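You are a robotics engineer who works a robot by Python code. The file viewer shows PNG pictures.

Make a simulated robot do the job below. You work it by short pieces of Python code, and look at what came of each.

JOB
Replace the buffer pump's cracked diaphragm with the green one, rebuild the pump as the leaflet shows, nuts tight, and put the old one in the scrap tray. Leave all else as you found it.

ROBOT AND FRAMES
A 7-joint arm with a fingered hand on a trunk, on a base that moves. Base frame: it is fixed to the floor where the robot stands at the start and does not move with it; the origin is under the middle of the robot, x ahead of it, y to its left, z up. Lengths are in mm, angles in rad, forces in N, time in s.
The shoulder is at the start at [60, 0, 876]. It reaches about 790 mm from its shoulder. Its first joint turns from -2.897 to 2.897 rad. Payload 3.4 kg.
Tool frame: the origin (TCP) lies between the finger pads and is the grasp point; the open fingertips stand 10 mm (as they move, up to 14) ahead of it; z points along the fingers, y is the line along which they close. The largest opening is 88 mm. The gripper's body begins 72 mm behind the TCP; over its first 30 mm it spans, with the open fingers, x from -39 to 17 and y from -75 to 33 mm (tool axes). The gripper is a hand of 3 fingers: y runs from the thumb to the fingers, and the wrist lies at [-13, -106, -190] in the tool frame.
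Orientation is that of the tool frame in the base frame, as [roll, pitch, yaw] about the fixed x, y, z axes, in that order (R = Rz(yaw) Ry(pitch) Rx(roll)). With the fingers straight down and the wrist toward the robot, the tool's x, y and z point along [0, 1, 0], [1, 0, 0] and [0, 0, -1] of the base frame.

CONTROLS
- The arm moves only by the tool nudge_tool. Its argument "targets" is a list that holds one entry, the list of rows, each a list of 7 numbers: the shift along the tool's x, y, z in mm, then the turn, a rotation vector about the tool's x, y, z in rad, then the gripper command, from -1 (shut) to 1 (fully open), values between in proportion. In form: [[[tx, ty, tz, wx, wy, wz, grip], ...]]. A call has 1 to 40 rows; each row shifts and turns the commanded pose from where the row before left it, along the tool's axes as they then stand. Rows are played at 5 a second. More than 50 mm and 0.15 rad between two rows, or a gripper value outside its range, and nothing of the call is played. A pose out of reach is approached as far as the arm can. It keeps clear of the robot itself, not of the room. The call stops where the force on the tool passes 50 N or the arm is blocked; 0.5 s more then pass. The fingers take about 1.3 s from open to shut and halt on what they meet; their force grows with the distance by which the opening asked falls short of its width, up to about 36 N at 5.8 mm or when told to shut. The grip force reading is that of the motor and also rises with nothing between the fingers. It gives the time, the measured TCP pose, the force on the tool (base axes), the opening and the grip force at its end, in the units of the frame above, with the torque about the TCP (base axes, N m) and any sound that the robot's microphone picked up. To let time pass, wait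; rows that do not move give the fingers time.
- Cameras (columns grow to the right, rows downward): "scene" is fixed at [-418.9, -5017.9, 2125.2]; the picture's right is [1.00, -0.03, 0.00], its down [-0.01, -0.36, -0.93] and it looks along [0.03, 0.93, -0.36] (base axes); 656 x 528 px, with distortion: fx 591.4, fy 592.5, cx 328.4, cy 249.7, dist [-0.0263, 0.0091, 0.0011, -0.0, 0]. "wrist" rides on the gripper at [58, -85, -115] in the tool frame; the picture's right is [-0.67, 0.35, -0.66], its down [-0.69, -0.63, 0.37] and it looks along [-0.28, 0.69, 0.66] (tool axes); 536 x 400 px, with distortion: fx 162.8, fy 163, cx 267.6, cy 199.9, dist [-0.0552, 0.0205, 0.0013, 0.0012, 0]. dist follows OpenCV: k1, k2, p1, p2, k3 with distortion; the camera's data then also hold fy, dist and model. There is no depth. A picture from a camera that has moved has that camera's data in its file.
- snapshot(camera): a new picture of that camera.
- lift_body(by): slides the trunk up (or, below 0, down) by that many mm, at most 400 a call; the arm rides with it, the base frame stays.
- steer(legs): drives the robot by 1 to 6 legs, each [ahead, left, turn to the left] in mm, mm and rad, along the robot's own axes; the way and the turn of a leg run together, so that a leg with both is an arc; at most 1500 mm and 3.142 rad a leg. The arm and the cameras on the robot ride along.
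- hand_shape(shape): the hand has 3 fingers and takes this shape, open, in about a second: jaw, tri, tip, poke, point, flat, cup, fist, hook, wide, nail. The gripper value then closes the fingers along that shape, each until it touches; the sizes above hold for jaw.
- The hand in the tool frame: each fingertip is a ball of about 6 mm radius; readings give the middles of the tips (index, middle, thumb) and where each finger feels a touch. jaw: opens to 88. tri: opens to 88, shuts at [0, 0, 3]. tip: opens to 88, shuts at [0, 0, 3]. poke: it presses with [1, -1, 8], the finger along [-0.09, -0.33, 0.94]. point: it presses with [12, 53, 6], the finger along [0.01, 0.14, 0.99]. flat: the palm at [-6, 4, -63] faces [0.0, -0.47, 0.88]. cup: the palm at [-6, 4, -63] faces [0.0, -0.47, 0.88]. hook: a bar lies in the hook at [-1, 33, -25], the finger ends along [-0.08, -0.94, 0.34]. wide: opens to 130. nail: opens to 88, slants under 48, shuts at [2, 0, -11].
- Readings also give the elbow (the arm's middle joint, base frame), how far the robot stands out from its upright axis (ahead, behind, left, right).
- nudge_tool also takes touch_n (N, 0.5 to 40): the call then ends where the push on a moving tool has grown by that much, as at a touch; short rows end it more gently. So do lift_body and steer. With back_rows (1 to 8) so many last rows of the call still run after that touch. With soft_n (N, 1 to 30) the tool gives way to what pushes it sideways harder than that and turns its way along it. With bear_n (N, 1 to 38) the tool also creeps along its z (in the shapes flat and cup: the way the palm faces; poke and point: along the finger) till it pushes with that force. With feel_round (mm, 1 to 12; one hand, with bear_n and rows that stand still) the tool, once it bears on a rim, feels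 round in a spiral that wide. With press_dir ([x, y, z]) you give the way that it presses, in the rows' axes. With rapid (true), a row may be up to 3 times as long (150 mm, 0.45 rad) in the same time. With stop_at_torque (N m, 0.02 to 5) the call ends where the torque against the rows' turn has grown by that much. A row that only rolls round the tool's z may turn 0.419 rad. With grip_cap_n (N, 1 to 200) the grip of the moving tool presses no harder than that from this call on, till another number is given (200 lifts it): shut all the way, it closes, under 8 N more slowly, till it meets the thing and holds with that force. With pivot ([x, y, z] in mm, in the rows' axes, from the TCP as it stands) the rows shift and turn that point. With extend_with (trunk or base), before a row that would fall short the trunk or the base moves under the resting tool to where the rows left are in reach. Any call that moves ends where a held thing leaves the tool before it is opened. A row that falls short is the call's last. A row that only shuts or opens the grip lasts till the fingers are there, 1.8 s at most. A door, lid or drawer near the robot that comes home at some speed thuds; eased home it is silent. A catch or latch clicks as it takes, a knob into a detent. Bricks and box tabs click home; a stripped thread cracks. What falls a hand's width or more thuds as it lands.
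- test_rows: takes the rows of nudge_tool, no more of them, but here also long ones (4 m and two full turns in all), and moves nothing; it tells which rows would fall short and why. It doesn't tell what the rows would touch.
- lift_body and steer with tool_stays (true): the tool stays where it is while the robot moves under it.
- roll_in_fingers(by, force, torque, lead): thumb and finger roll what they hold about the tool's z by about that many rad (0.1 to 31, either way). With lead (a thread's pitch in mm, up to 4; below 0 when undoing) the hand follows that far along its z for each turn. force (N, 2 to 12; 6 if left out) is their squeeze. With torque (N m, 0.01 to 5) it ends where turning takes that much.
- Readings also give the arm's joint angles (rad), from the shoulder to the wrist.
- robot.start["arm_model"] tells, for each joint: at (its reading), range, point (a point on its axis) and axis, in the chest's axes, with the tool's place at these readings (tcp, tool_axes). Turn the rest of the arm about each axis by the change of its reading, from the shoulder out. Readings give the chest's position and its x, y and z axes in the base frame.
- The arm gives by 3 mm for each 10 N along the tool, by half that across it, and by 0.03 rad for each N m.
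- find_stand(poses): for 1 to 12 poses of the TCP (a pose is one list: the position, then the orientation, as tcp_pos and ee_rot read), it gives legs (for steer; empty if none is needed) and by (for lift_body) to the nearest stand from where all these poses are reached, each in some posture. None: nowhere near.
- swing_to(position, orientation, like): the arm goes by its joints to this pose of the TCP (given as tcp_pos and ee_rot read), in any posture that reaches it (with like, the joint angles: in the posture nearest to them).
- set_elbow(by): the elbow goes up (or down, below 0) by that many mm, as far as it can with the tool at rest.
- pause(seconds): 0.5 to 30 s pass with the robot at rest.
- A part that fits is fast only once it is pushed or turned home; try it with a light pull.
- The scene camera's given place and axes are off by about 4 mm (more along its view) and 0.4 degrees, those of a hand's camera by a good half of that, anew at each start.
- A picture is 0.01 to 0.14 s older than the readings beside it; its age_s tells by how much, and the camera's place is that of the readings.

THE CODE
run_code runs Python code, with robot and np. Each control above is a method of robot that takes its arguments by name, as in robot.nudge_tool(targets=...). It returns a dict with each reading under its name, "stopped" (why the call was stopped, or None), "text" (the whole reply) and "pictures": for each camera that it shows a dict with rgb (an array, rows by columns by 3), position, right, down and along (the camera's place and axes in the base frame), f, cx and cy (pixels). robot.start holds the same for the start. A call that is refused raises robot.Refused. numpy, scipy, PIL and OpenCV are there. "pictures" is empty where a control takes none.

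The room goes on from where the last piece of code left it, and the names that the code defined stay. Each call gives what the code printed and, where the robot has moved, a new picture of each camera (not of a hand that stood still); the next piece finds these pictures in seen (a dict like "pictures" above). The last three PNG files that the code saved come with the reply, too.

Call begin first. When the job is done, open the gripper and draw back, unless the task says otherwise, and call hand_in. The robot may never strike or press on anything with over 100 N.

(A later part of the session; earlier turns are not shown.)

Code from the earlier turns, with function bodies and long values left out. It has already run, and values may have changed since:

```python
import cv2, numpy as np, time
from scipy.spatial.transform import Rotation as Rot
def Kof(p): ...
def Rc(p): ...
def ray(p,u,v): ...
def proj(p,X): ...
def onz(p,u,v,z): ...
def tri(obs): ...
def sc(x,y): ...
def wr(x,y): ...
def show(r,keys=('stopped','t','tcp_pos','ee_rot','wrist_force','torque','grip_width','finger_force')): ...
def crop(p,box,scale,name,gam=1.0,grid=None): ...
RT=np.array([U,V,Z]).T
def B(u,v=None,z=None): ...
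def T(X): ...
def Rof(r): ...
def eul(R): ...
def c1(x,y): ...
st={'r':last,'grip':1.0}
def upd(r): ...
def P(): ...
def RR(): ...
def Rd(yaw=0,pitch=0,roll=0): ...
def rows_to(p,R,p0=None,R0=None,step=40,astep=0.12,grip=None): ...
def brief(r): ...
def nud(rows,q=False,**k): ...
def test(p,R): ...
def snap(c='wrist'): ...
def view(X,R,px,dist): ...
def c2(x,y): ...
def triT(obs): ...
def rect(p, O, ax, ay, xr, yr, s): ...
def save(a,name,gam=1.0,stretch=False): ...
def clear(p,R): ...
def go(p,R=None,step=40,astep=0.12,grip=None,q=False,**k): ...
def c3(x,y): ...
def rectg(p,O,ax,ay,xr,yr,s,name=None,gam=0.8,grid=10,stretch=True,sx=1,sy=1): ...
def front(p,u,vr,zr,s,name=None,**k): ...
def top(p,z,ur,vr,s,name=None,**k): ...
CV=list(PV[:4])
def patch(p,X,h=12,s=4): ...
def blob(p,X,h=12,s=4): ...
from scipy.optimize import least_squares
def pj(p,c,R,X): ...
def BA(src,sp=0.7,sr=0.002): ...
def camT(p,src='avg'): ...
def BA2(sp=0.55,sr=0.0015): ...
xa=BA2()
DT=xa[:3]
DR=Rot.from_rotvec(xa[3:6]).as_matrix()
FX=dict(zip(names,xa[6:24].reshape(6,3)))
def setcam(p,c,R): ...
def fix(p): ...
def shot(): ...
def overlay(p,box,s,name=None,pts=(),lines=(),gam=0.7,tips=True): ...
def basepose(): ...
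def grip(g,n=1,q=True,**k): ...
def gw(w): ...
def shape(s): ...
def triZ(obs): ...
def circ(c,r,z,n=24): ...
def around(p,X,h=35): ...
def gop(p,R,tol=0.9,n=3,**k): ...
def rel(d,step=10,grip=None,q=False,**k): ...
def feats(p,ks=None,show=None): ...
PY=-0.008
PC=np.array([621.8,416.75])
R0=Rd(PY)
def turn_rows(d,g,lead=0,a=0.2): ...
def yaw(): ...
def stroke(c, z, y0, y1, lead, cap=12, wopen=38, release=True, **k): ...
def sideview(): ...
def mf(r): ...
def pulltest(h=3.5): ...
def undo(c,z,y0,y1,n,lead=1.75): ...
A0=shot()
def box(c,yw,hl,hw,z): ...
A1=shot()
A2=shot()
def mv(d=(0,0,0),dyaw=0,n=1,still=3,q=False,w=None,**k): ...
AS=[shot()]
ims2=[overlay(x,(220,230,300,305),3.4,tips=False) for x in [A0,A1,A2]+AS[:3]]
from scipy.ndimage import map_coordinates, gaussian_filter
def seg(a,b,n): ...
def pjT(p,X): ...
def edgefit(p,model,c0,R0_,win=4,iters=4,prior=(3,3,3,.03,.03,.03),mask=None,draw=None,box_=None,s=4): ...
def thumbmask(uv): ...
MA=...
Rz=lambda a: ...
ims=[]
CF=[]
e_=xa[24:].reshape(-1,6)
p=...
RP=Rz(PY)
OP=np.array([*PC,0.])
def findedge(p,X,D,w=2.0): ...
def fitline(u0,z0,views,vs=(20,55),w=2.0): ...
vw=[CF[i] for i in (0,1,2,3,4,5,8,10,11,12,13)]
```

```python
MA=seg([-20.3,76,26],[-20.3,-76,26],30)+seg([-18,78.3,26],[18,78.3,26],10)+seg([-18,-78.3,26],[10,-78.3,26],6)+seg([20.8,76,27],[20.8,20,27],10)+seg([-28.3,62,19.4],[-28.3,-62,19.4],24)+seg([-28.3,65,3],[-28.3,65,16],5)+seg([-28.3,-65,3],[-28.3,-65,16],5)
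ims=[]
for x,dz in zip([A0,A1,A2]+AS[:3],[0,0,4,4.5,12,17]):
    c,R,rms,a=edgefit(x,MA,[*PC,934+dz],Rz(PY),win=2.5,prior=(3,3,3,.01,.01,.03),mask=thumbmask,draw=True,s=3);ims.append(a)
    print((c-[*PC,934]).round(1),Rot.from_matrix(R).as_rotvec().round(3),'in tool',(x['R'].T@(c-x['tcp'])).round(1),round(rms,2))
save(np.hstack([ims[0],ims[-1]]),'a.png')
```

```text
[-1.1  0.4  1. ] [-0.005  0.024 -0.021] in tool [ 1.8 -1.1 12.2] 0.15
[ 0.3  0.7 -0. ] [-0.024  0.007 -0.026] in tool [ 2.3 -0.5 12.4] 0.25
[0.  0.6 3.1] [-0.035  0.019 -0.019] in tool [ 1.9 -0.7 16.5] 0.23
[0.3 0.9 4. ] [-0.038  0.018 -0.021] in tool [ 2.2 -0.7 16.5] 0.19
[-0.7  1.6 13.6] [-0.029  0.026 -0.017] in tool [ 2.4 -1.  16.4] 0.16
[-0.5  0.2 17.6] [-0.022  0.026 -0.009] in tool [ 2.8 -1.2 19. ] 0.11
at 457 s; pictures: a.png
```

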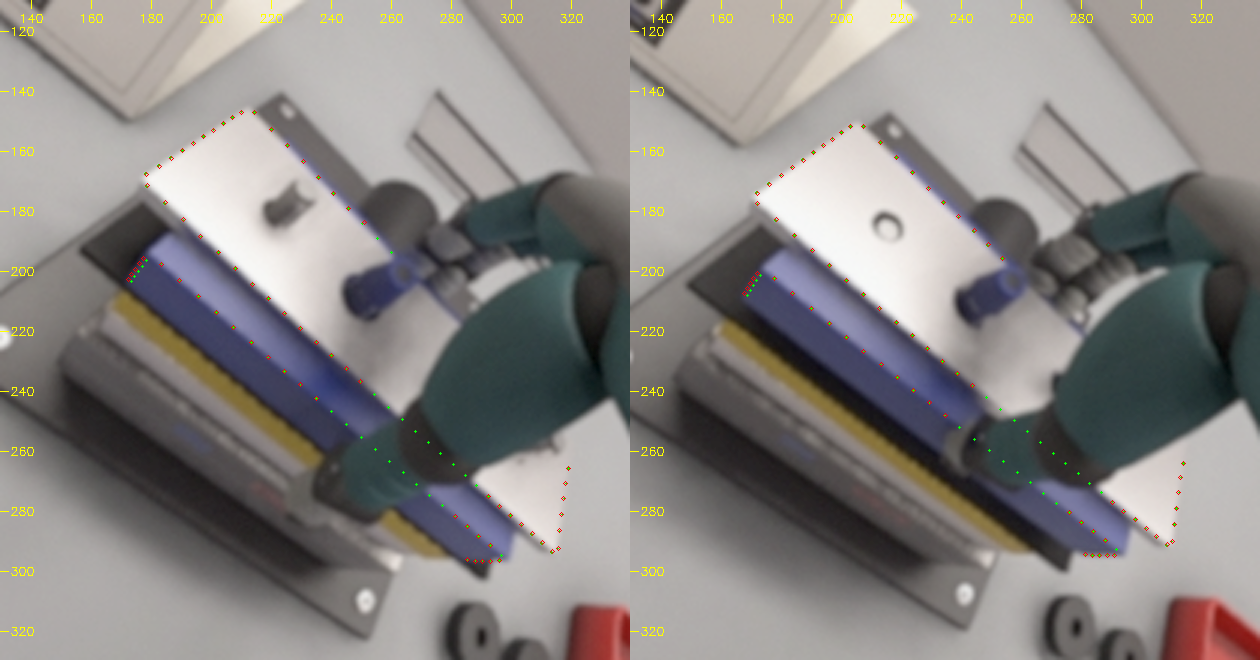

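```python
def shift(pa,pb,uv,h=9):
    g=lambda p:cv2.GaussianBlur(p['rgb'].mean(2).astype(np.float32),(0,0),0.5)
    a,b=g(pa),g(pb);x,y=int(uv[0]),int(uv[1]);s=6;m=8
    A=cv2.resize(a[y-h:y+h+1,x-h:x+h+1],None,fx=s,fy=s,interpolation=cv2.INTER_CUBIC)
    Bq=cv2.resize(b[y-h-m:y+h+m+1,x-h-m:x+h+m+1],None,fx=s,fy=s,interpolation=cv2.INTER_CUBIC)
    r=cv2.matchTemplate(Bq,A,cv2.TM_CCOEFF_NORMED);_,v,_,l=cv2.minMaxLoc(r);return (np.array(l)/s-m).round(2)
def slipinfo(pa,pb,Xs):
    o=[]
    for X in Xs:
        uv=pjT(pa,np.array([X]))[0];dz=pjT(pa,np.array([X])-[0,0,1])[0]-uv;d=shift(pa,pb,uv,7)
        o.append('%s dn %.1f'%(d,d@dz/(dz@dz)))
    return ' | '.join(o)
def creeptest(zt,cap,Xs,lift=7,n=4):
    gop([PC[0]+0.3,PC[1],zt],R0,step=6)
    grip(gw(62),1,grip_cap_n=cap); grip(-1,5,q=False)
    ref=shot();t0=st['r']['t']
    mv([0,0,lift],n=3); print(st['r'].get('touch')); print('t %.1f'%(st['r']['t']-t0),slipinfo(ref,shot(),Xs))
    for i in range(n):
        r=upd(robot.pause(seconds=1.5));p=shot();print('t %.1f'%(r['t']-t0),mf(r).round(1),slipinfo(ref,p,Xs))
        if mf(r)[2]>-1: break
    mv([0,0,-lift],n=5,touch_n=4);grip(gw(72),3)
XA=[OP+RP@[0,20,972],OP+RP@[-28,65,953],OP+RP@[-20,-78,960]]
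go([*PC,960],R0,step=10)
creeptest(944,10,XA)
```

```text
stop None t 458.3 P [620.7 418.8 958.4] yaw -0.008 zax [-0.002  0.001 -1.   ] F [ 0.4 -0.2 -0.3] M [-0.01 -0.03 -0.02] w 75.7 ff 0.2 {}
stop None t 460.5 P [622.8 417.2 943.7] yaw -0.007 zax [-0.002 -0.002 -1.   ] F [ 1.4 -0.3 -0.3] M [ 0.02  0.01 -0.01] w 75.7 ff 0.1 {}
stop None t 463.1 P [622.9 417.2 943.4] yaw -0.007 zax [-0.002 -0.002 -1.   ] F [-0.6 -0.2 -0.5] M [-0.01 -0.01  0.02] w 53.8 ff 9.7 {'touch': [[6.8, 28.6, 4.1], [-7.0, 29.0, 4.1], [0.8, -28.9, 3.3]]}
[[7.7, 33.0, 3.9], [-6.9, 32.5, 2.9], [0.2, -33.1, 3.2]] {'touch': [[6.8, 28.6, 4.1], [-7.0, 29.0, 4.1], [0.8, -28.9, 3.3]]}
P [622.2 415.8 948.7] yaw -0.007 z [-0.002 -0.002] F [-0.5  0.7 -2.9] M [ 0.01 -0.    0.  ] w 51.2 9.8 {} 
[[6.3, 28.0, 3.8], [-6.1, 29.7, 3.6], [0.5, -29.5, 2.8]]
t 1.3 [-2.17  0.33] dn 2.2 | [-2.17  1.83] dn 3.9 | [1. 0.] dn -1.1
t 2.8 [-0.4  1.1 -3.2] [-2.    0.33] dn 2.1 | [-2.17  1.83] dn 3.9 | [0.83 0.  ] dn -0.9
t 4.3 [-0.2  1.1 -2.9] [-2.    0.33] dn 2.1 | [-2.17  1.83] dn 3.9 | [0.83 0.  ] dn -0.9
t 5.8 [-0.4  1.1 -2.9] [-2.    0.33] dn 2.1 | [-2.17  1.83] dn 3.9 | [0.83 0.  ] dn -0.9
t 7.3 [-0.3  0.6 -1.6] [-1.67  0.67] dn 1.9 | [-1.67  1.5 ] dn 3.1 | [-0.17  0.17] dn 0.2
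STOP P [622.1 418.2 949. ] yaw -0.005 z [-0.002 -0.002] F [-0.2  2.3 -0.4] M [ 0.04 -0.02  0.03] w 45.8 9.9 {} stopped in row 4: the force on the tool changed by as much as was aske
at 474 s; pictures: scene, wrist
```

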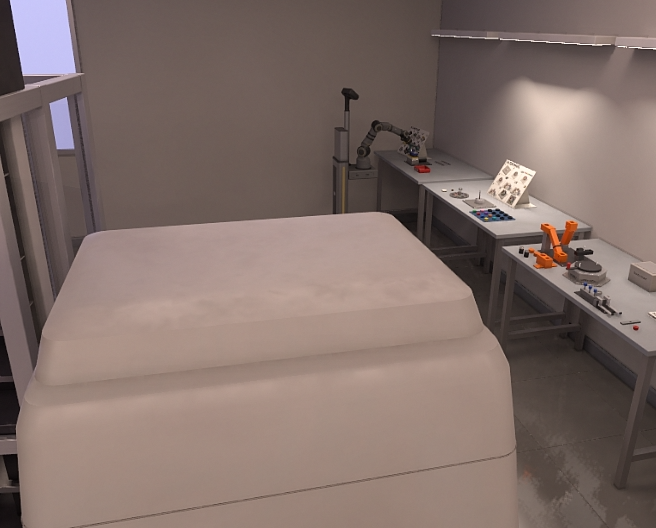

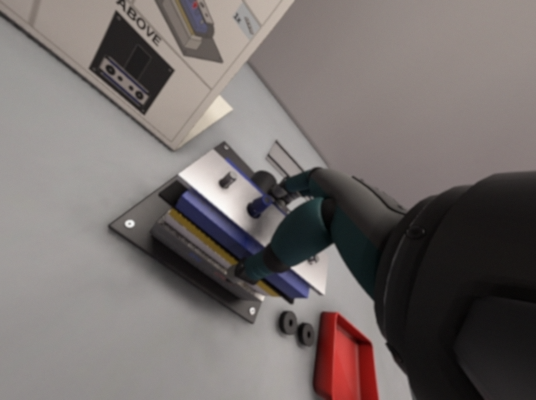

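```python
def log(r,t0=0): print('t %.1f'%(r['t']-t0),'F',mf(r).round(1),'w',r['grip_width'],r['finger_force'],r['fingertips'],r.get('touch'))
def creeptest(zt,cap,Xs,lift=7,n=10,dv=0,dt=1.0,w0=62):
    gop([PC[0]+0.3,PC[1]+dv,zt],R0,step=6)
    grip(gw(w0),1,grip_cap_n=cap); grip(-1,5);log(st['r'])
    ref=shot();t0=st['r']['t'];ps=[ref]
    mv([0,0,lift],n=3); log(st['r'],t0);ps.append(shot()); print('     ',slipinfo(ref,ps[-1],Xs))
    for i in range(n):
        r=upd(robot.pause(seconds=dt));ps.append(shot());log(r,t0);print('     ',slipinfo(ref,ps[-1],Xs))
        if mf(r)[2]>-1: break
    mv([0,0,-lift],n=5,touch_n=4);grip(gw(72),3);return ps
ps=creeptest(945,10,XA,dv=2)
save(np.hstack([overlay(x,(220,180,300,285),5,tips=False) for x in (ps[0],ps[1],ps[-1])]),'a.png')
```

```text
stop None t 474.1 P [622.3 418.3 945.3] yaw -0.007 zax [-0.002 -0.002 -1.   ] F [-0.5 -0.3  0.3] M [ 0.01 -0.01  0.  ] w 72.8 ff 0.0 {}
t 476.7 F [0.2 0.1 0.1] w 52.8 10.4 [[7.4, 33.2, 4.1], [-7.7, 31.8, 3.1], [-0.5, -33.0, 3.4]] [[7.1, 28.7, 4.2], [-6.7, 29.1, 3.1], [-0.4, -28.9, 3.9]]
P [623.1 419.  953.3] yaw -0.005 z [-0.002 -0.002] F [-0.4 -0.2 -2.7] M [0.   0.01 0.03] w 53.3 10.6 {} 
t 1.3 F [-0.4 -0.2 -2.7] w 53.3 10.6 [[7.5, 32.1, 4.0], [-7.7, 31.8, 3.1], [-0.5, -33.0, 3.4]] [[7.0, 28.6, 4.9], [-7.5, 29.0, 2.4], [0.5, -29.6, 3.0]]
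      [1.17 1.17] dn -0.5 | [1.33 0.  ] dn -1.2 | [-2.5   0.67] dn 2.7
t 2.3 F [-0.2 -0.6 -3. ] w 53.3 9.9 [[7.5, 32.1, 4.0], [-7.7, 31.8, 3.1], [-0.5, -33.0, 3.4]] [[7.1, 29.3, 4.1], [-7.1, 28.9, 2.6], [-0.9, -29.2, 2.2]]
      [1.17 1.33] dn -0.5 | [1.33 0.  ] dn -1.2 | [-2.5   0.67] dn 2.7
t 3.3 F [-0.3 -0.5 -2.5] w 53.3 9.7 [[7.5, 32.1, 4.0], [-7.7, 31.8, 3.1], [-0.5, -33.0, 3.4]] [[7.3, 28.9, 4.2], [-7.1, 29.1, 2.8], [-0.6, -29.1, 2.9]]
      [1.17 1.33] dn -0.5 | [1.33 0.  ] dn -1.2 | [-2.5   0.67] dn 2.7
t 4.3 F [-0.1 -0.4 -2.7] w 53.2 10.4 [[7.2, 33.0, 4.2], [-8.8, 32.1, 3.6], [-0.5, -33.0, 3.4]] [[6.8, 28.3, 4.5], [-7.8, 28.4, 2.8], [-0.9, -28.9, 2.8]]
      [1.33 1.17] dn -0.7 | [1.5 0. ] dn -1.4 | [-2.5   0.67] dn 2.7
t 5.3 F [-0.4 -0.4 -2.5] w 53.2 10.2 [[7.2, 33.0, 4.2], [-8.8, 32.1, 3.6], [-0.5, -33.0, 3.4]] [[6.5, 28.5, 4.5], [-8.1, 28.3, 2.6], [0.1, -29.0, 2.9]]
      [1.33 1.17] dn -0.7 | [1.5 0. ] dn -1.4 | [-2.5   0.67] dn 2.7
t 6.3 F [-0.5 -0.1 -2.6] w 53.2 10.3 [[7.2, 33.0, 4.2], [-8.8, 32.1, 3.6], [-0.5, -33.0, 3.4]] [[7.1, 28.6, 3.8], [-8.0, 28.9, 2.7], [-0.1, -28.3, 2.8]]
      [1.33 1.17] dn -0.7 | [1.5 0. ] dn -1.4 | [-2.5   0.67] dn 2.7
t 7.3 F [-0.5 -0.2 -2.6] w 53.2 9.3 [[7.2, 33.0, 4.2], [-8.8, 32.1, 3.6], [-0.5, -33.0, 3.4]] [[6.9, 29.4, 4.3], [-7.2, 28.4, 2.8], [0.3, -29.2, 3.5]]
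      [1.33 1.17] dn -0.7 | [1.67 0.  ] dn -1.5 | [-2.5   0.67] dn 2.7
t 8.3 F [-0.4 -0.1 -2.8] w 53.2 10.0 [[7.2, 33.0, 4.2], [-8.8, 32.1, 3.6], [-0.5, -33.0, 3.4]] [[6.9, 29.0, 4.0], [-7.8, 29.2, 2.8], [-0.3, -29.5, 2.9]]
      [1.33 1.17] dn -0.7 | [1.5 0. ] dn -1.4 | [-2.5   0.67] dn 2.7
t 9.3 F [-0.4 -0.3 -2.7] w 53.2 10.1 [[7.2, 33.0, 4.2], [-8.8, 32.1, 3.6], [-0.5, -33.0, 3.4]] [[7.2, 29.6, 4.3], [-8.2, 28.3, 2.6], [0.0, -28.7, 3.3]]
      [1.33 1.17] dn -0.7 | [1.33 0.5 ] dn -0.7 | [-2.    0.33] dn 2.2
t 10.3 F [-0.3 -0.1 -2.8] w 53.2 10.2 [[7.2, 33.0, 4.2], [-8.8, 32.1, 3.6], [-0.5, -33.0, 3.4]] [[6.1, 28.6, 4.0], [-7.7, 28.9, 3.0], [0.2, -28.7, 3.0]]
      [1.33 1.17] dn -0.7 | [1.33 0.5 ] dn -0.7 | [-2.    0.33] dn 2.2
t 11.3 F [-0.4 -0.1 -2.6] w 53.2 10.4 [[7.2, 33.0, 4.2], [-8.8, 32.1, 3.6], [-0.5, -33.0, 3.4]] [[7.1, 28.8, 3.3], [-7.7, 28.6, 2.7], [-0.4, -28.8, 3.4]]
      [1.17 1.17] dn -0.5 | [1.33 0.5 ] dn -0.7 | [-2.    0.33] dn 2.2
P [622.  418.7 945.5] yaw -0.005 z [-0.002  0.   ] F [-0.6 -0.2 -2.2] M [ 0.03 -0.03  0.01] w 53.2 9.9 {}
at 491 s; pictures: scene, wrist, a.png
```

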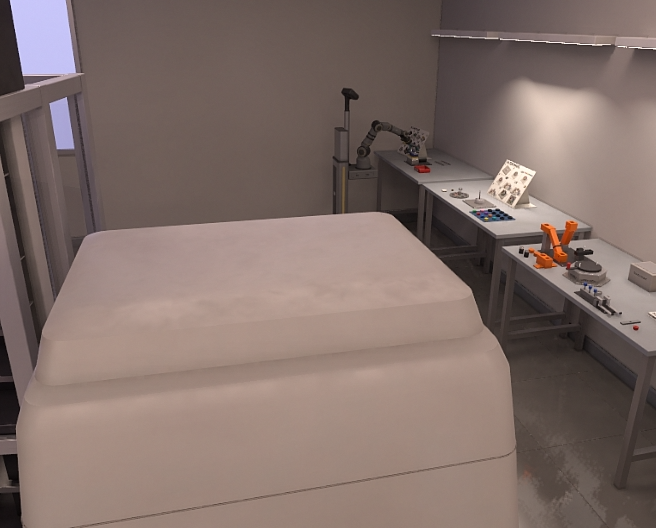

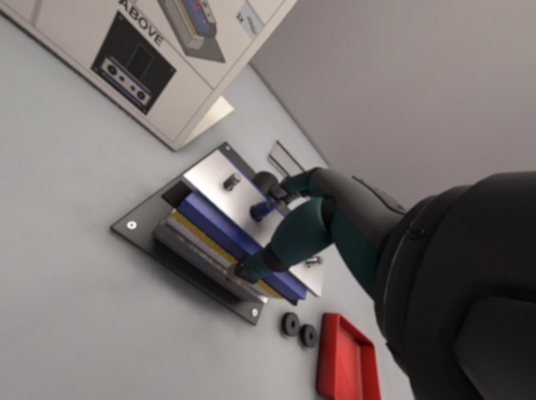

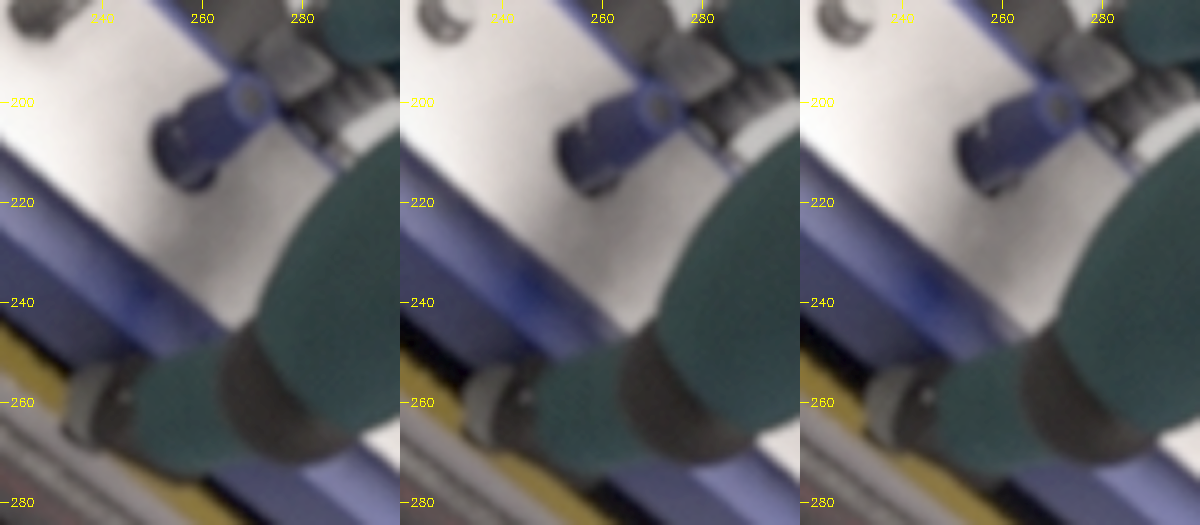

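```python
p=shot()
c,R,rms,a=edgefit(p,MA,[*PC,934],Rz(PY),win=2.5,prior=(3,3,3,.01,.01,.03),mask=thumbmask,draw=True,s=3);print((c-[*PC,934]).round(1),Rot.from_matrix(R).as_rotvec().round(3))
gop([PC[0]+0.3,417.3,946.3],R0,step=6,tol=0.7)
grip(gw(62),1,grip_cap_n=8); grip(-1,5);log(st['r'])
ref=shot();t0=st['r']['t'];print(ref['tcp']);AS=[ref]
for h in (8,12,12):
    r=mv([0,0,h],n=4,still=2,touch_n=8);log(r,t0);AS.append(shot());print('    ',slipinfo(ref,AS[-1],XA))
    if r['stopped'] or r['grip_width']<50: break
save(np.hstack([overlay(x,(140,130,340,320),3.4,tips=False) for x in (AS[0],AS[-1])]),'a.png')
```

```text
[-0.9 -0.3  1.9] [-0.006  0.015 -0.011]
stop None t 494.1 P [622.  416.8 946. ] yaw -0.009 zax [ 0.001 -0.002 -1.   ] F [-0.5  0.5  0. ] M [0.   0.01 0.01] w 73.7 ff 0.1 {}
t 497.3 F [0.3 0.  0.2] w 53.9 7.4 [[6.5, 33.0, 3.4], [-7.1, 33.0, 2.8], [-0.1, -32.9, 1.8]] [[7.5, 29.2, 4.1], [-7.1, 29.3, 2.4], [0.1, -28.3, 1.5]]
[622.106 417.686 945.193]
P [622.7 418.2 954.8] yaw -0.009 z [-0.002 -0.002] F [ 0.2  0.2 -2.4] M [ 0.03 -0.01  0.  ] w 53.9 8.1 {} 
t 1.6 F [ 0.2  0.2 -2.4] w 53.9 8.1 [[6.5, 33.0, 3.4], [-7.1, 33.0, 2.8], [-0.1, -32.9, 1.8]] [[6.8, 29.3, 3.6], [-7.1, 28.8, 3.3], [0.1, -28.9, 1.5]]
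     [-0.17  0.  ] dn 0.2 | [0. 0.] dn 0.0 | [0. 0.] dn 0.0
P [622.5 416.7 965.5] yaw -0.009 z [-0.002 -0.002] F [ 0.6  0.8 -2.8] M [ 0.    0.   -0.04] w 47.5 7.7 {} 
t 3.1 F [ 0.6  0.8 -2.8] w 47.5 7.7 [[7.9, 30.4, 2.7], [-7.0, 29.9, 3.1], [1.2, -29.8, 2.2]] [[6.5, 29.3, 3.7], [-5.2, 29.2, 5.1], [0.4, -28.5, 2.4]]
     [-4.  4.] dn 5.9 | [-0.83  2.83] dn 3.8 | [-8.   0.5] dn 8.8
at 500 s; pictures: scene, wrist, a.png
```

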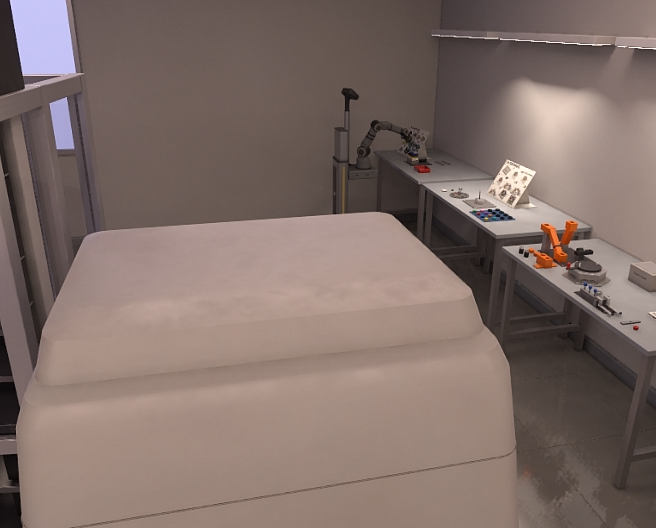

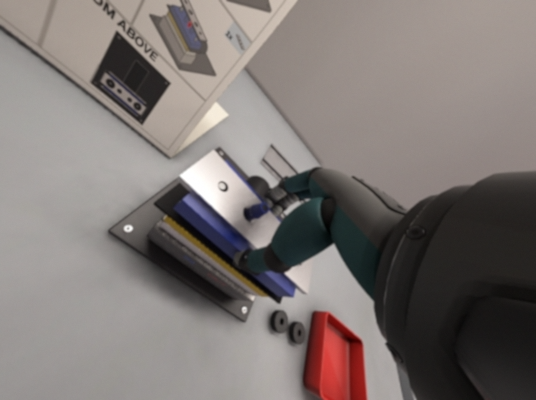

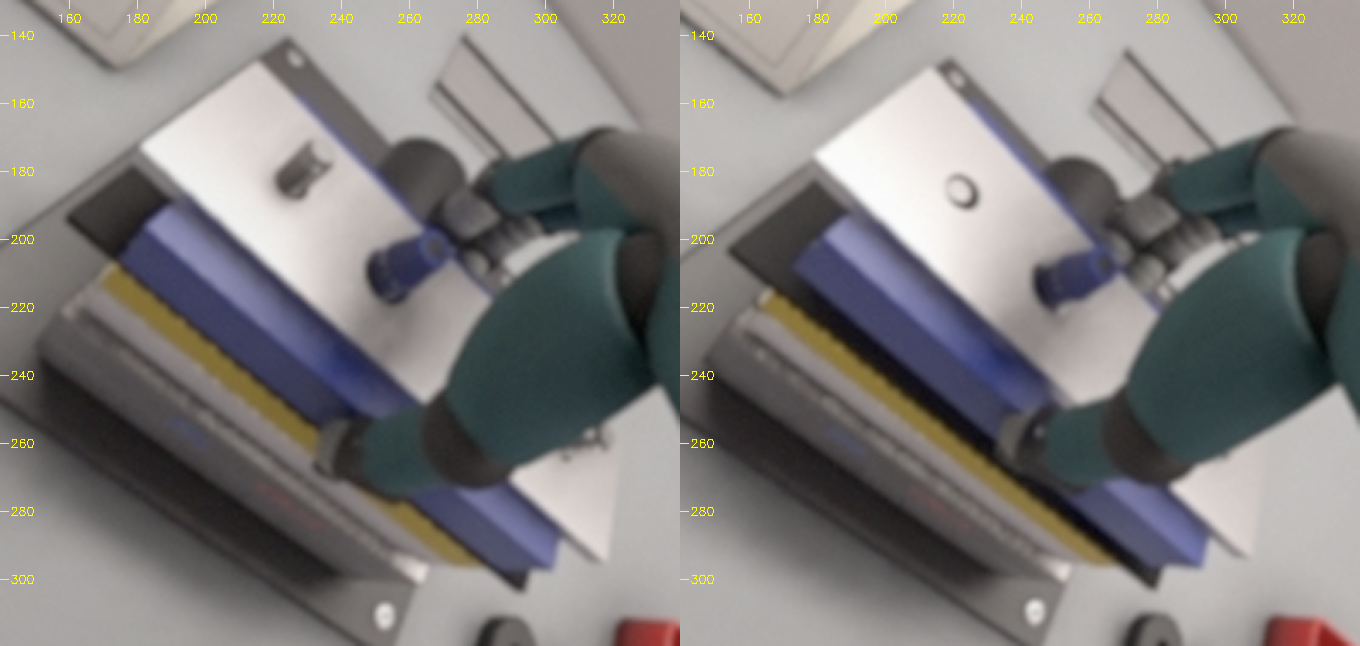

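```python
r=mv([0,0,-18],n=9,still=0,touch_n=4)
grip(gw(72),3)
gop([PC[0]+0.3,417.3,946.0],R0,step=6,tol=0.7)
grip(gw(60),1,grip_cap_n=200); grip(gw(52),5);log(st['r'])
ref=shot();t0=st['r']['t'];print(ref['tcp']);AS=[ref]
for h in (8,6,6,6,6):
    r=mv([0,0,h],n=3,still=2);log(r,t0);AS.append(shot());print('    ',slipinfo(ref,AS[-1],XA))
    if r['stopped'] or r['grip_width']<50: break
save(np.hstack([overlay(x,(140,130,340,320),3.4,tips=False) for x in (AS[0],AS[-1])]),'a.png')
```

```text
STOP P [621.8 416.4 957.2] yaw -0.007 z [-0.002 -0.004] F [ 0.8  1.  -2.7] M [-0.   -0.01  0.07] w 46.3 8.2 {} stopped in row 6: the force on the tool changed by as much as was aske
stop None t 506.2 P [621.8 417.4 945.5] yaw -0.007 zax [ 0.001 -0.003 -1.   ] F [0.1 0.1 0. ] M [-0.01 -0.03 -0.01] w 72.8 ff 0.2 {}
t 509.2 F [-0.1  0.7  0.6] w 49.9 0.6 [[7.4, 31.5, 2.8], [-7.0, 29.5, 2.0], [-0.1, -31.4, 3.1]] [[7.3, 28.8, 2.9], [-7.7, 29.5, 2.6], [-0.1, -28.9, 2.6]]
[623.287 417.224 946.39 ]
P [623.1 416.  953.8] yaw -0.007 z [ 0.001 -0.003] F [-0.2  0.7 -1.2] M [0. 0. 0.] w 50.2 1.0 {} 
t 1.3 F [-0.2  0.7 -1.2] w 50.2 1.0 [[8.7, 30.2, 3.0], [-6.6, 31.0, 4.3], [1.7, -31.5, 3.5]] [[7.8, 29.1, 2.6], [-6.6, 28.4, 3.8], [1.6, -30.5, 2.4]]
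     [-6.67  2.83] dn 8.0 | [-4.33  3.5 ] dn 7.8 | [-7.17  0.33] dn 7.9
P [621.7 416.2 961.6] yaw -0.007 z [ 0.001 -0.003] F [-0.1  0.2  0.3] M [ 0.04 -0.01  0.  ] w 50.3 0.7 {} 
t 2.6 F [-0.1  0.2  0.3] w 50.3 0.7 [[7.7, 30.4, 3.3], [-6.5, 31.5, 3.2], [-0.7, -30.9, 3.0]] None
     [-8.    3.17] dn 9.5 | [-6.67  6.67] dn 13.4 | [-8.    3.83] dn 8.8
STOP P [621.5 418.1 967. ] yaw -0.005 z [ 0.001 -0.003] F [ 0.3 -0.8  0.3] M [0.01 0.02 0.  ] w 52.5 0.0 {} stopped in row 4: the held thing left the tool; the commanded pose is 
t 3.8 F [ 0.3 -0.8  0.3] w 52.5 0.0 [[7.4, 32.6, 3.2], [-6.8, 31.9, 2.9], [0.0, -31.9, 3.2]] None
     [-8.    3.83] dn 9.8 | [-6.5  8. ] dn 14.8 | [-1.33 -7.67] dn 1.7
at 513 s; pictures: scene, wrist, a.png
```

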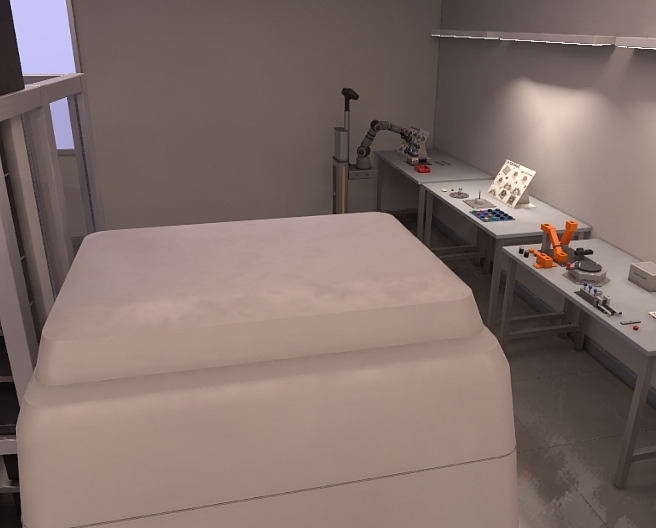

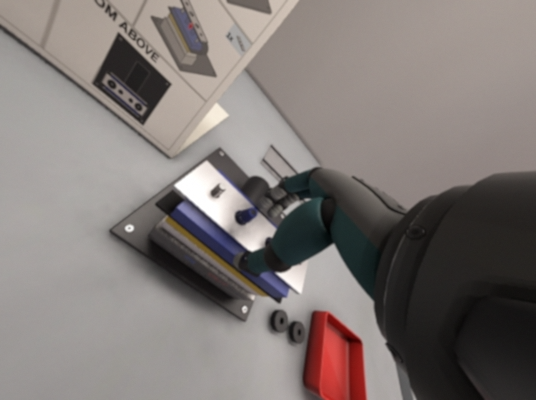

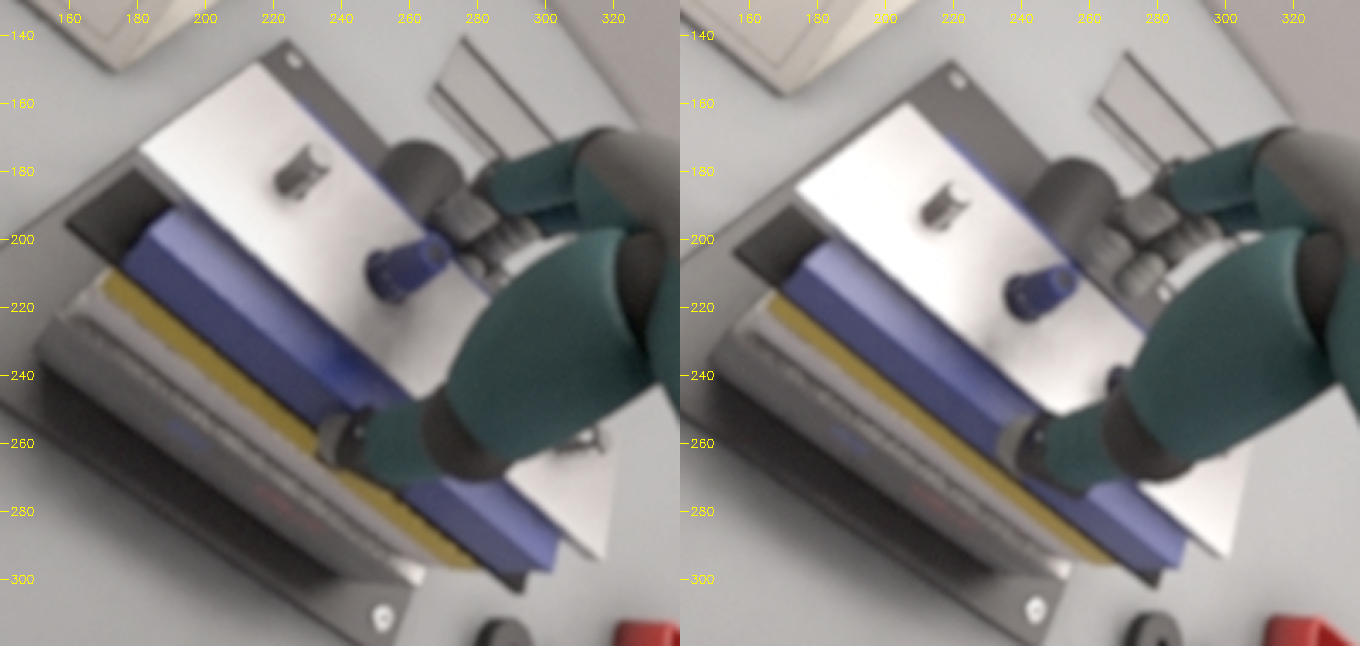

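```python
grip(gw(72),3)
gop([PC[0]+0.3,417.3,946.0],R0,step=6,tol=0.7)
for w in (58,55,53,51,49,47,45):
    grip(gw(68),3); grip(gw(w),1); print(w,end=' ');log(st['r']); grip(gw(w),5); print('  ',end=' ');log(st['r'])
grip(gw(68),3)
```

```text
stop None t 517.4 P [622.2 418.7 946.6] yaw -0.007 zax [ 0.001 -0.005 -1.   ] F [ 0.1  0.6 -0.3] M [0.   0.02 0.01] w 73.7 ff 0.0 {}
58 t 519.6 F [-0.1  0.1  0.2] w 54.3 4.2 [[7.0, 34.3, 3.8], [-7.5, 34.1, 3.3], [0.0, -33.0, 3.2]] [[6.7, 30.4, 4.0], [-6.7, 30.1, 3.0], [-0.6, -27.7, 3.2]]
   t 520.8 F [ 0.1 -0.2 -0.2] w 56.5 0.5 [[6.8, 34.2, 3.8], [-7.5, 34.1, 3.3], [0.7, -35.0, 3.1]] [None, [-7.0, 28.9, 2.8], [0.2, -28.6, 2.6]]
55 t 523.9 F [-0.1 -0.  -0.1] w 56.9 5.5 [[6.8, 33.9, 4.5], [-6.6, 34.4, 3.4], [0.0, -33.7, 3.1]] [[7.2, 28.2, 3.7], [-6.8, 29.3, 2.6], [-0.4, -29.2, 3.1]]
   t 525.3 F [0.  0.1 0.2] w 55.6 5.2 [[6.8, 33.9, 4.5], [-7.4, 32.8, 4.5], [0.2, -32.4, 2.5]] [[6.7, 28.7, 4.2], [-6.9, 28.4, 3.9], [-0.1, -30.0, 3.6]]
53 t 528.6 F [0.1 0.7 0.4] w 43.9 4.6 [[7.8, 29.9, 4.1], [-6.8, 30.4, 3.1], [0.8, -30.2, 2.5]] [[7.9, 28.9, 3.3], [-6.9, 28.9, 5.1], [0.9, -28.6, 2.6]]
   t 529.8 F [2.2 2.2 0.9] w 47.9 0.6 [[7.8, 29.9, 4.1], [-6.7, 29.2, 3.1], [0.8, -30.5, 3.0]] [[7.8, 28.2, 2.5], [-6.3, 28.5, 3.1], [0.8, -30.4, 3.8]]
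51 t 533.1 F [ 0.4  0.4 -0. ] w 42.7 7.5 [[7.5, 29.5, 3.3], [-7.0, 29.6, 2.7], [-0.2, -29.2, 2.7]] [[8.3, 28.9, 2.7], [-6.8, 29.2, 4.5], [0.4, -28.6, 3.2]]
   t 534.6 F [2.4 2.1 0.5] w 46.8 1.2 [[7.8, 29.0, 3.5], [-7.6, 28.9, 3.4], [0.6, -31.9, 2.4]] [[7.7, 27.5, 3.0], [-7.9, 28.0, 4.5], [1.0, -30.2, 1.1]]
49 t 538.0 F [-0.1  1.   0.7] w 43.6 4.3 [[7.2, 30.5, 3.3], [-7.1, 29.9, 3.2], [0.9, -28.8, 1.3]] [[7.4, 29.7, 3.6], [-6.6, 28.7, 3.3], [1.3, -28.6, 2.1]]
   t 539.1 F [1.8 1.9 1. ] w 48.8 0.7 [[7.7, 30.5, 3.3], [-7.2, 29.8, 3.9], [1.0, -30.6, 2.8]] [[8.4, 29.8, 2.6], [-6.7, 28.9, 3.6], [1.4, -29.0, 2.2]]
47 t 542.0 F [-0.6  0.5  0.1] w 40.0 7.1 [[6.9, 30.1, 4.2], [-6.8, 30.8, 3.8], [1.0, -28.3, 3.5]] [[6.5, 29.9, 3.9], [-6.3, 30.4, 4.8], [1.6, -27.5, 3.0]]
   t 543.8 F [1.3 1.8 0.5] w 48.4 3.2 [[7.9, 30.6, 3.2], [-6.8, 30.8, 3.8], [0.1, -30.6, 2.7]] [[7.9, 29.5, 3.0], [-6.9, 29.2, 3.3], [-0.2, -28.3, 3.1]]
45 t 547.0 F [0.8 0.7 0.3] w 40.7 4.5 [[7.8, 27.6, 3.1], [-7.1, 28.1, 3.9], [1.1, -29.9, 3.2]] [[8.2, 27.9, 2.5], [-7.6, 27.6, 4.4], [1.1, -29.9, 2.9]]
   t 548.8 F [3.6 1.7 0.7] w 45.0 2.5 [[7.8, 27.6, 3.1], [-6.7, 28.2, 3.4], [1.1, -32.2, 2.0]] [[7.8, 28.2, 2.6], [-7.1, 28.2, 3.8], [1.3, -30.3, 3.1]]
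at 551 s; pictures: scene, wrist
```

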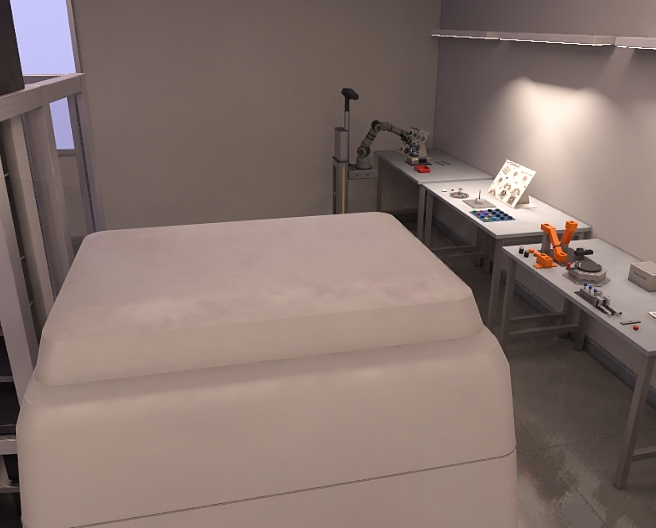

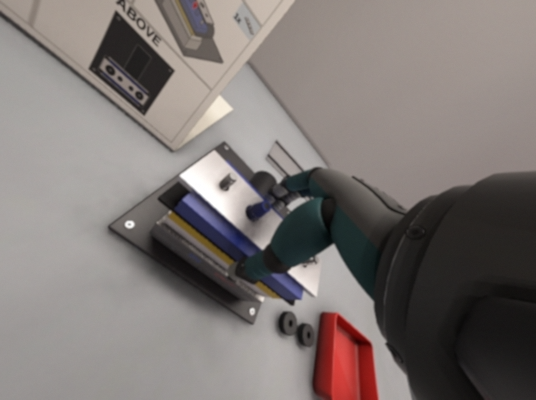

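```python
gop([PC[0]+0.3,417.2,945.8],R0,step=6,tol=0.7)
grip(gw(63),1,grip_cap_n=6); grip(-1,6);log(st['r'])
ref=shot();t0=st['r']['t'];print(ref['tcp'])
def scr(p,ks=('scrNL','scrNR','scrFL')):
    f=feats(p,ks); return np.mean([f[k]-FX[k] for k in f],0)[:2]
def truep(p): return p['tcp'][:2]-scr(p)
print(truep(ref))
r=mv([0,0,5],n=3,still=3);print('    ',slipinfo(ref,shot(),XA))
for d in ([0,1,0],[0,1,0],[0,-1,0],[0,-1,0],[0,-1,0],[0,-1,0],[0,-1,0],[0,1,0],[0,1,0],[0,1,0]):
    r=mv(d,still=4);p=shot();print('    ',truep(p).round(1),slipinfo(ref,p,XA))
    if r['grip_width']<50: break
```

```text
stop None t 553.4 P [620.2 417.9 944.1] yaw -0.014 zax [-0.002 -0.002 -1.   ] F [0.7 0.3 0.7] M [ 0.03 -0.03 -0.01] w 68.2 ff 0.1 {}
t 556.4 F [ 0.4 -0.   0.1] w 54.6 6.4 [[6.6, 33.5, 2.5], [-6.4, 34.2, 4.2], [0.0, -33.6, 2.6]] [[7.3, 29.4, 3.3], [-6.7, 29.7, 4.5], [0.5, -28.2, 3.5]]
[620.516 418.422 944.771]
[621.133 418.904]
P [621.1 417.  949.5] yaw -0.014 z [-0.002 -0.002] F [-0.   1.7 -1.2] M [ 0.04 -0.04  0.  ] w 48.4 5.8 {} 
     [-4.   1.5] dn 4.6 | [-2.5  2. ] dn 4.4 | [-4.5   0.17] dn 5.0
P [621.1 417.4 949.5] yaw -0.014 z [ 0.001 -0.002] F [ 0.5  0.3 -2.4] M [ 0.01  0.01 -0.02] w 48.4 6.4 {} 
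     [621.3 418.8] [-3.83  1.83] dn 4.6 | [-2.    2.33] dn 4.3 | [-4.33  0.33] dn 4.8
at 559 s; pictures: scene, wrist
```

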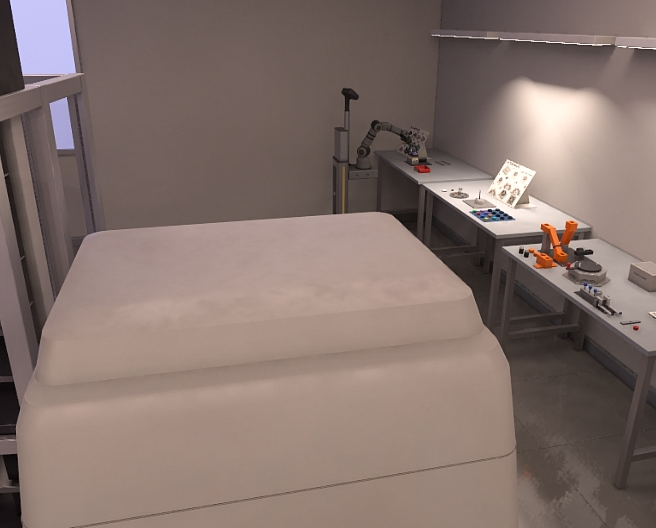

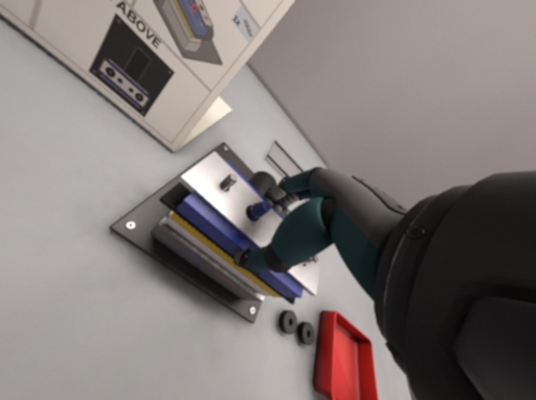

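```python
log(st['r'])
p=shot()
save(np.hstack([overlay(x,(220,160,345,290),5.5,gam=0.55) for x in (ref,p)]),'a.png')
print(ref['tips'],p['tips'])
```

```text
t 558.8 F [ 0.5  0.3 -2.4] w 48.4 6.4 [[7.6, 31.4, 4.0], [-7.1, 31.1, 3.3], [0.3, -28.7, 2.4]] [[8.0, 30.1, 4.3], [-7.0, 29.9, 2.7], [0.9, -27.5, 1.0]]
[[  6.6  33.5   2.5]
 [ -6.4  34.2   4.2]
 [  0.  -33.6   2.6]] [[  7.6  31.4   4. ]
 [ -7.1  31.1   3.3]
 [  0.3 -28.7   2.4]]
at 559 s; pictures: a.png
```

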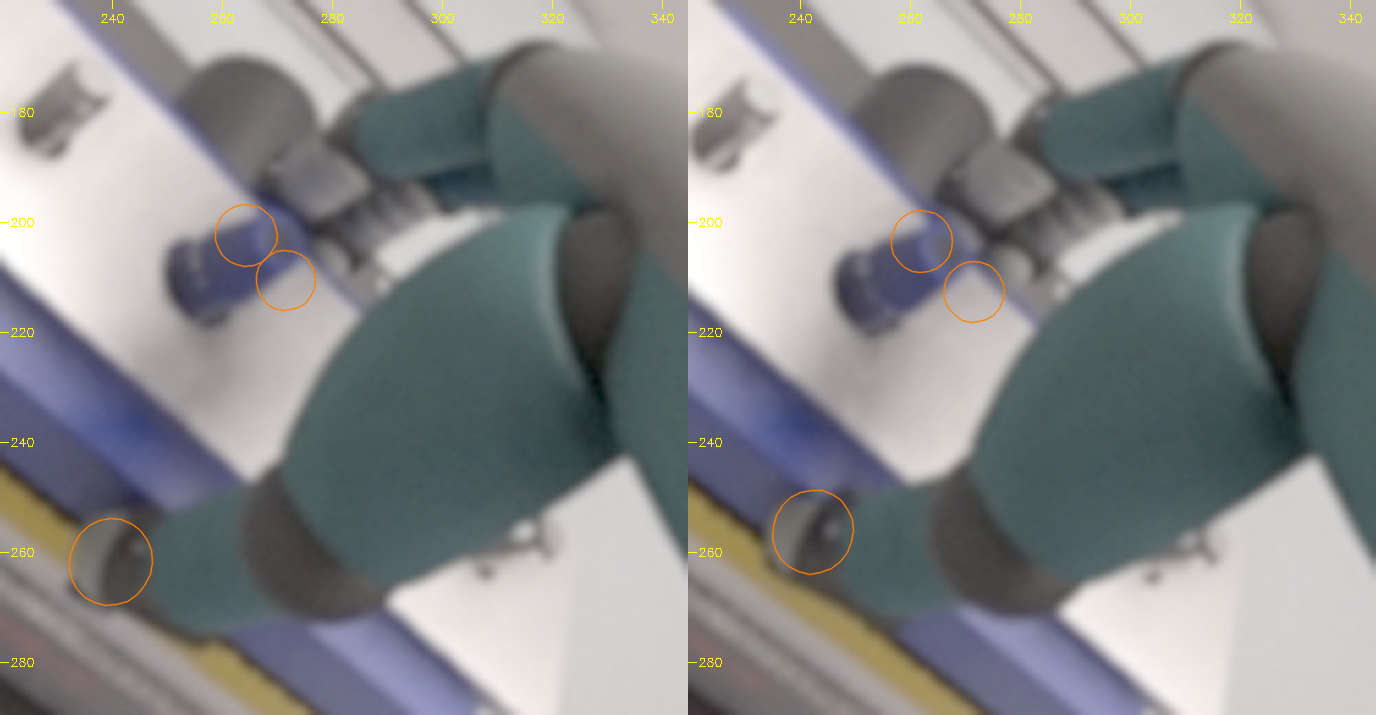

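```python
mv([0,0,-1]);grip(gw(72),3)
def probe(zt,dv,cap=16,yw=0):
    go([PC[0]+0.3,PC[1]+dv,zt],Rd(PY+yw),step=6,q=True)
    grip(gw(63),1,grip_cap_n=cap); grip(-1,6);print(st['r']['shape'],'z',P()[2].round(1),'dv',(P()[1]-PC[1]).round(1),end=' ');log(st['r']);grip(gw(72),3)
for zt,dv in ((953,0),(949,0),(943,0),(946,5),(946,12),(946,-20),(946,35),(928,0),(928,12),(913,0)):
    probe(zt,dv)
```

```text
P [620.9 417.2 949.3] yaw -0.014 z [ 0.001 -0.002] F [ 0.9  0.5 -1.4] M [-0.   -0.02  0.02] w 48.3 6.0 {} 
tri z 954.0 dv 1.0 t 564.7 F [ 0.1 -0.4  0.1] w 51.9 16.5 [[6.9, 31.3, 2.5], [-7.3, 31.5, 3.0], [-0.8, -33.3, 2.8]] [[6.6, 29.1, 3.5], [-6.7, 28.6, 3.1], [0.0, -28.8, 3.1]]
tri z 948.6 dv 1.1 t 570.0 F [0.  0.3 0.2] w 47.4 15.8 [[6.8, 29.9, 2.8], [-6.6, 32.0, 2.9], [0.1, -31.9, 2.2]] [[6.7, 28.2, 3.2], [-6.4, 29.1, 2.4], [-0.1, -29.5, 1.4]]
tri z 941.5 dv 0.7 t 575.4 F [0.6 0.  0. ] w 51.7 16.1 [[7.5, 31.8, 3.2], [-7.0, 32.8, 3.2], [0.2, -32.4, 3.1]] [[6.5, 29.2, 2.6], [-7.4, 29.1, 2.8], [0.0, -29.2, 2.1]]
tri z 945.6 dv 3.4 t 581.2 F [0.5 0.2 0. ] w 52.0 15.7 [[7.1, 31.9, 3.0], [-7.1, 31.5, 3.2], [-0.5, -34.0, 3.6]] [[7.1, 28.4, 2.3], [-6.9, 29.1, 3.7], [0.0, -29.6, 2.2]]
tri z 945.7 dv 12.2 t 586.8 F [0.9 0.1 0.2] w 53.3 15.7 [[7.4, 32.8, 3.1], [-7.6, 33.0, 3.0], [-0.5, -32.7, 2.7]] [[6.5, 29.2, 2.9], [-7.8, 29.5, 2.5], [0.0, -29.3, 2.6]]
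tri z 948.6 dv -18.6 t 593.0 F [ 0.7 -0.2  0.1] w 52.9 16.5 [[7.0, 31.7, 3.3], [-6.9, 32.2, 2.7], [-0.1, -32.7, 3.1]] [[6.7, 29.0, 3.0], [-7.0, 29.2, 3.0], [-0.3, -28.8, 3.3]]
tri z 944.2 dv 34.4 t 599.7 F [-0.3  0.   0.8] w 45.2 16.1 [[7.7, 29.5, 3.0], [-7.2, 29.6, 3.3], [0.2, -29.3, 3.2]] [[8.4, 28.9, 2.8], [-5.8, 28.9, 7.4], [-0.2, -29.3, 3.2]]
tri z 926.4 dv -0.7 t 606.4 F [ 0.3 -0.1  0.2] w 51.8 16.0 [[6.3, 33.1, 2.9], [-6.4, 33.4, 2.9], [0.0, -32.0, 3.4]] [[7.5, 28.8, 2.7], [-7.2, 29.0, 2.1], [-0.3, -28.7, 2.1]]
tri z 929.4 dv 13.0 t 612.3 F [-0.5 -0.2  0.3] w 44.7 16.0 [[6.6, 28.3, 2.6], [-7.9, 29.4, 3.1], [0.5, -30.4, 1.7]] [[7.3, 27.9, 2.6], [-7.2, 27.7, 5.8], [-0.3, -29.9, 1.6]]
tri z 914.6 dv 0.8 t 618.0 F [-1.3  0.2  3.7] w 50.1 16.1 [[6.7, 31.7, 3.5], [-6.8, 31.1, 2.6], [2.0, -31.9, 3.4]] [[6.7, 27.7, 2.8], [-7.3, 28.5, 3.2], [1.5, -29.7, 1.8]]
at 621 s; hardest force stop 72 N; pictures: scene, wrist
```

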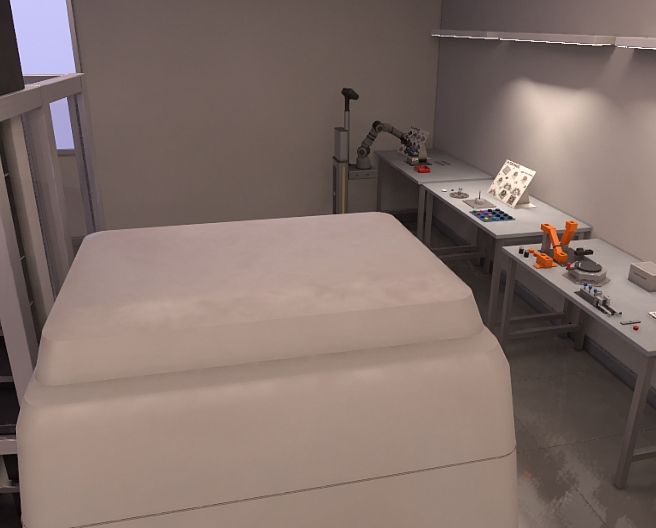

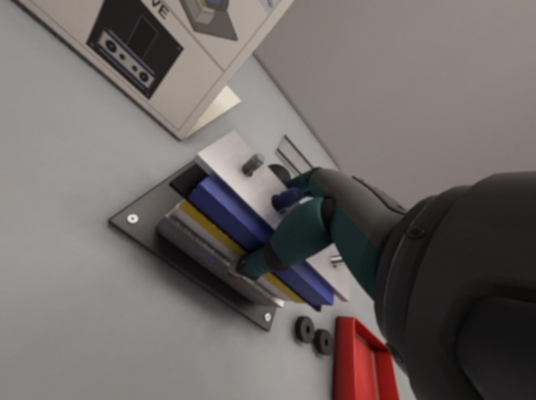

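```python
print(st['r']['text'])
p=shot();overlay(p,(200,130,380,320),6,'b.png',gam=0.55)
r=mv([0,0,80],n=10,still=0,touch_n=4)
go([600,350,1010],R0);p=shot()
print({k:(v-FX[k]).round(1) for k,v in feats(p,['scrNL','scrNR','scrFL','scrFR']).items()})
overlay(p,(60,100,300,310),5,'a.png',lines=[box(PC,PY,78.5,20.3,960),box(PC,PY,79,28.5,934)],pts=list(FX.values()))
```

```text
t: 621.2
tcp_pos: [523.2, 539.9, 919.2]
ee_rot: [3.14, 0.001, 1.779]
wrist_force: [1.4, 1.3, 2.6]
mean force: [-0.87, -0.33, 1.96]
torque: [-0.13, 0.12, -0.04]
grip_width: 72.0
finger_force: 6.9
shape: tri
fingertips: [[7.2, 42.4, 3.4], [-7.9, 37.0, 3.0], [-0.1, -38.3, 2.8]]
touch: [[7.7, 25.7, -36.4], -, -]
joint angles: [0.614, 0.403, 0.775, 1.796, -0.695, 0.473, 0.565]
elbow: [164.8, 380.6, 1227.1]
joints allow a turn about the tool's z of: [2.094, -1.92]
trunk travel left (down, up): [-471.0, 119.0]
robot x, y, heading: [-20.4, 394.1, 0.217]
stands out: [622.0, 260.0, 276.0, 274.0]
chest position: [-21.2, 394.1, 998.7]
chest axes: [[0.9769, 0.2136, 0.0004], [-0.2136, 0.9769, -0.0006], [-0.0005, 0.0005, 1.0]]
stops so far: 1, the hardest at 72 N
stopped in row 3: the force on the tool passed its limit at 72 N (the readings are from after the stop); the commanded pose is now the measured one
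STOP P [624.8 419.8 937.4] yaw -0.006 z [ 0.001 -0.003] F [0.1 0.4 0.2] M [-0.02 -0.02 -0.03] w 71.1 0.1 {} stopped in row 4: the held thing left the tool; the commanded pose is 
stop None t 624.1 P [ 597.5  350.4 1008.9] yaw -0.006 zax [ 0.003 -0.003 -1.   ] F [0.7 0.8 0.3] M [-0.01  0.   -0.01] w 70.9 ff 0.1 {}
{'scrNL': array([-0.9,  0.1,  0. ]), 'scrNR': array([-0.9, -0. ,  0. ]), 'scrFL': array([-1.3,  0.3,  0. ]), 'scrFR': array([-1.1, -0.1,  0. ])}
at 624 s; pictures: scene, wrist, b.png, a.png
```

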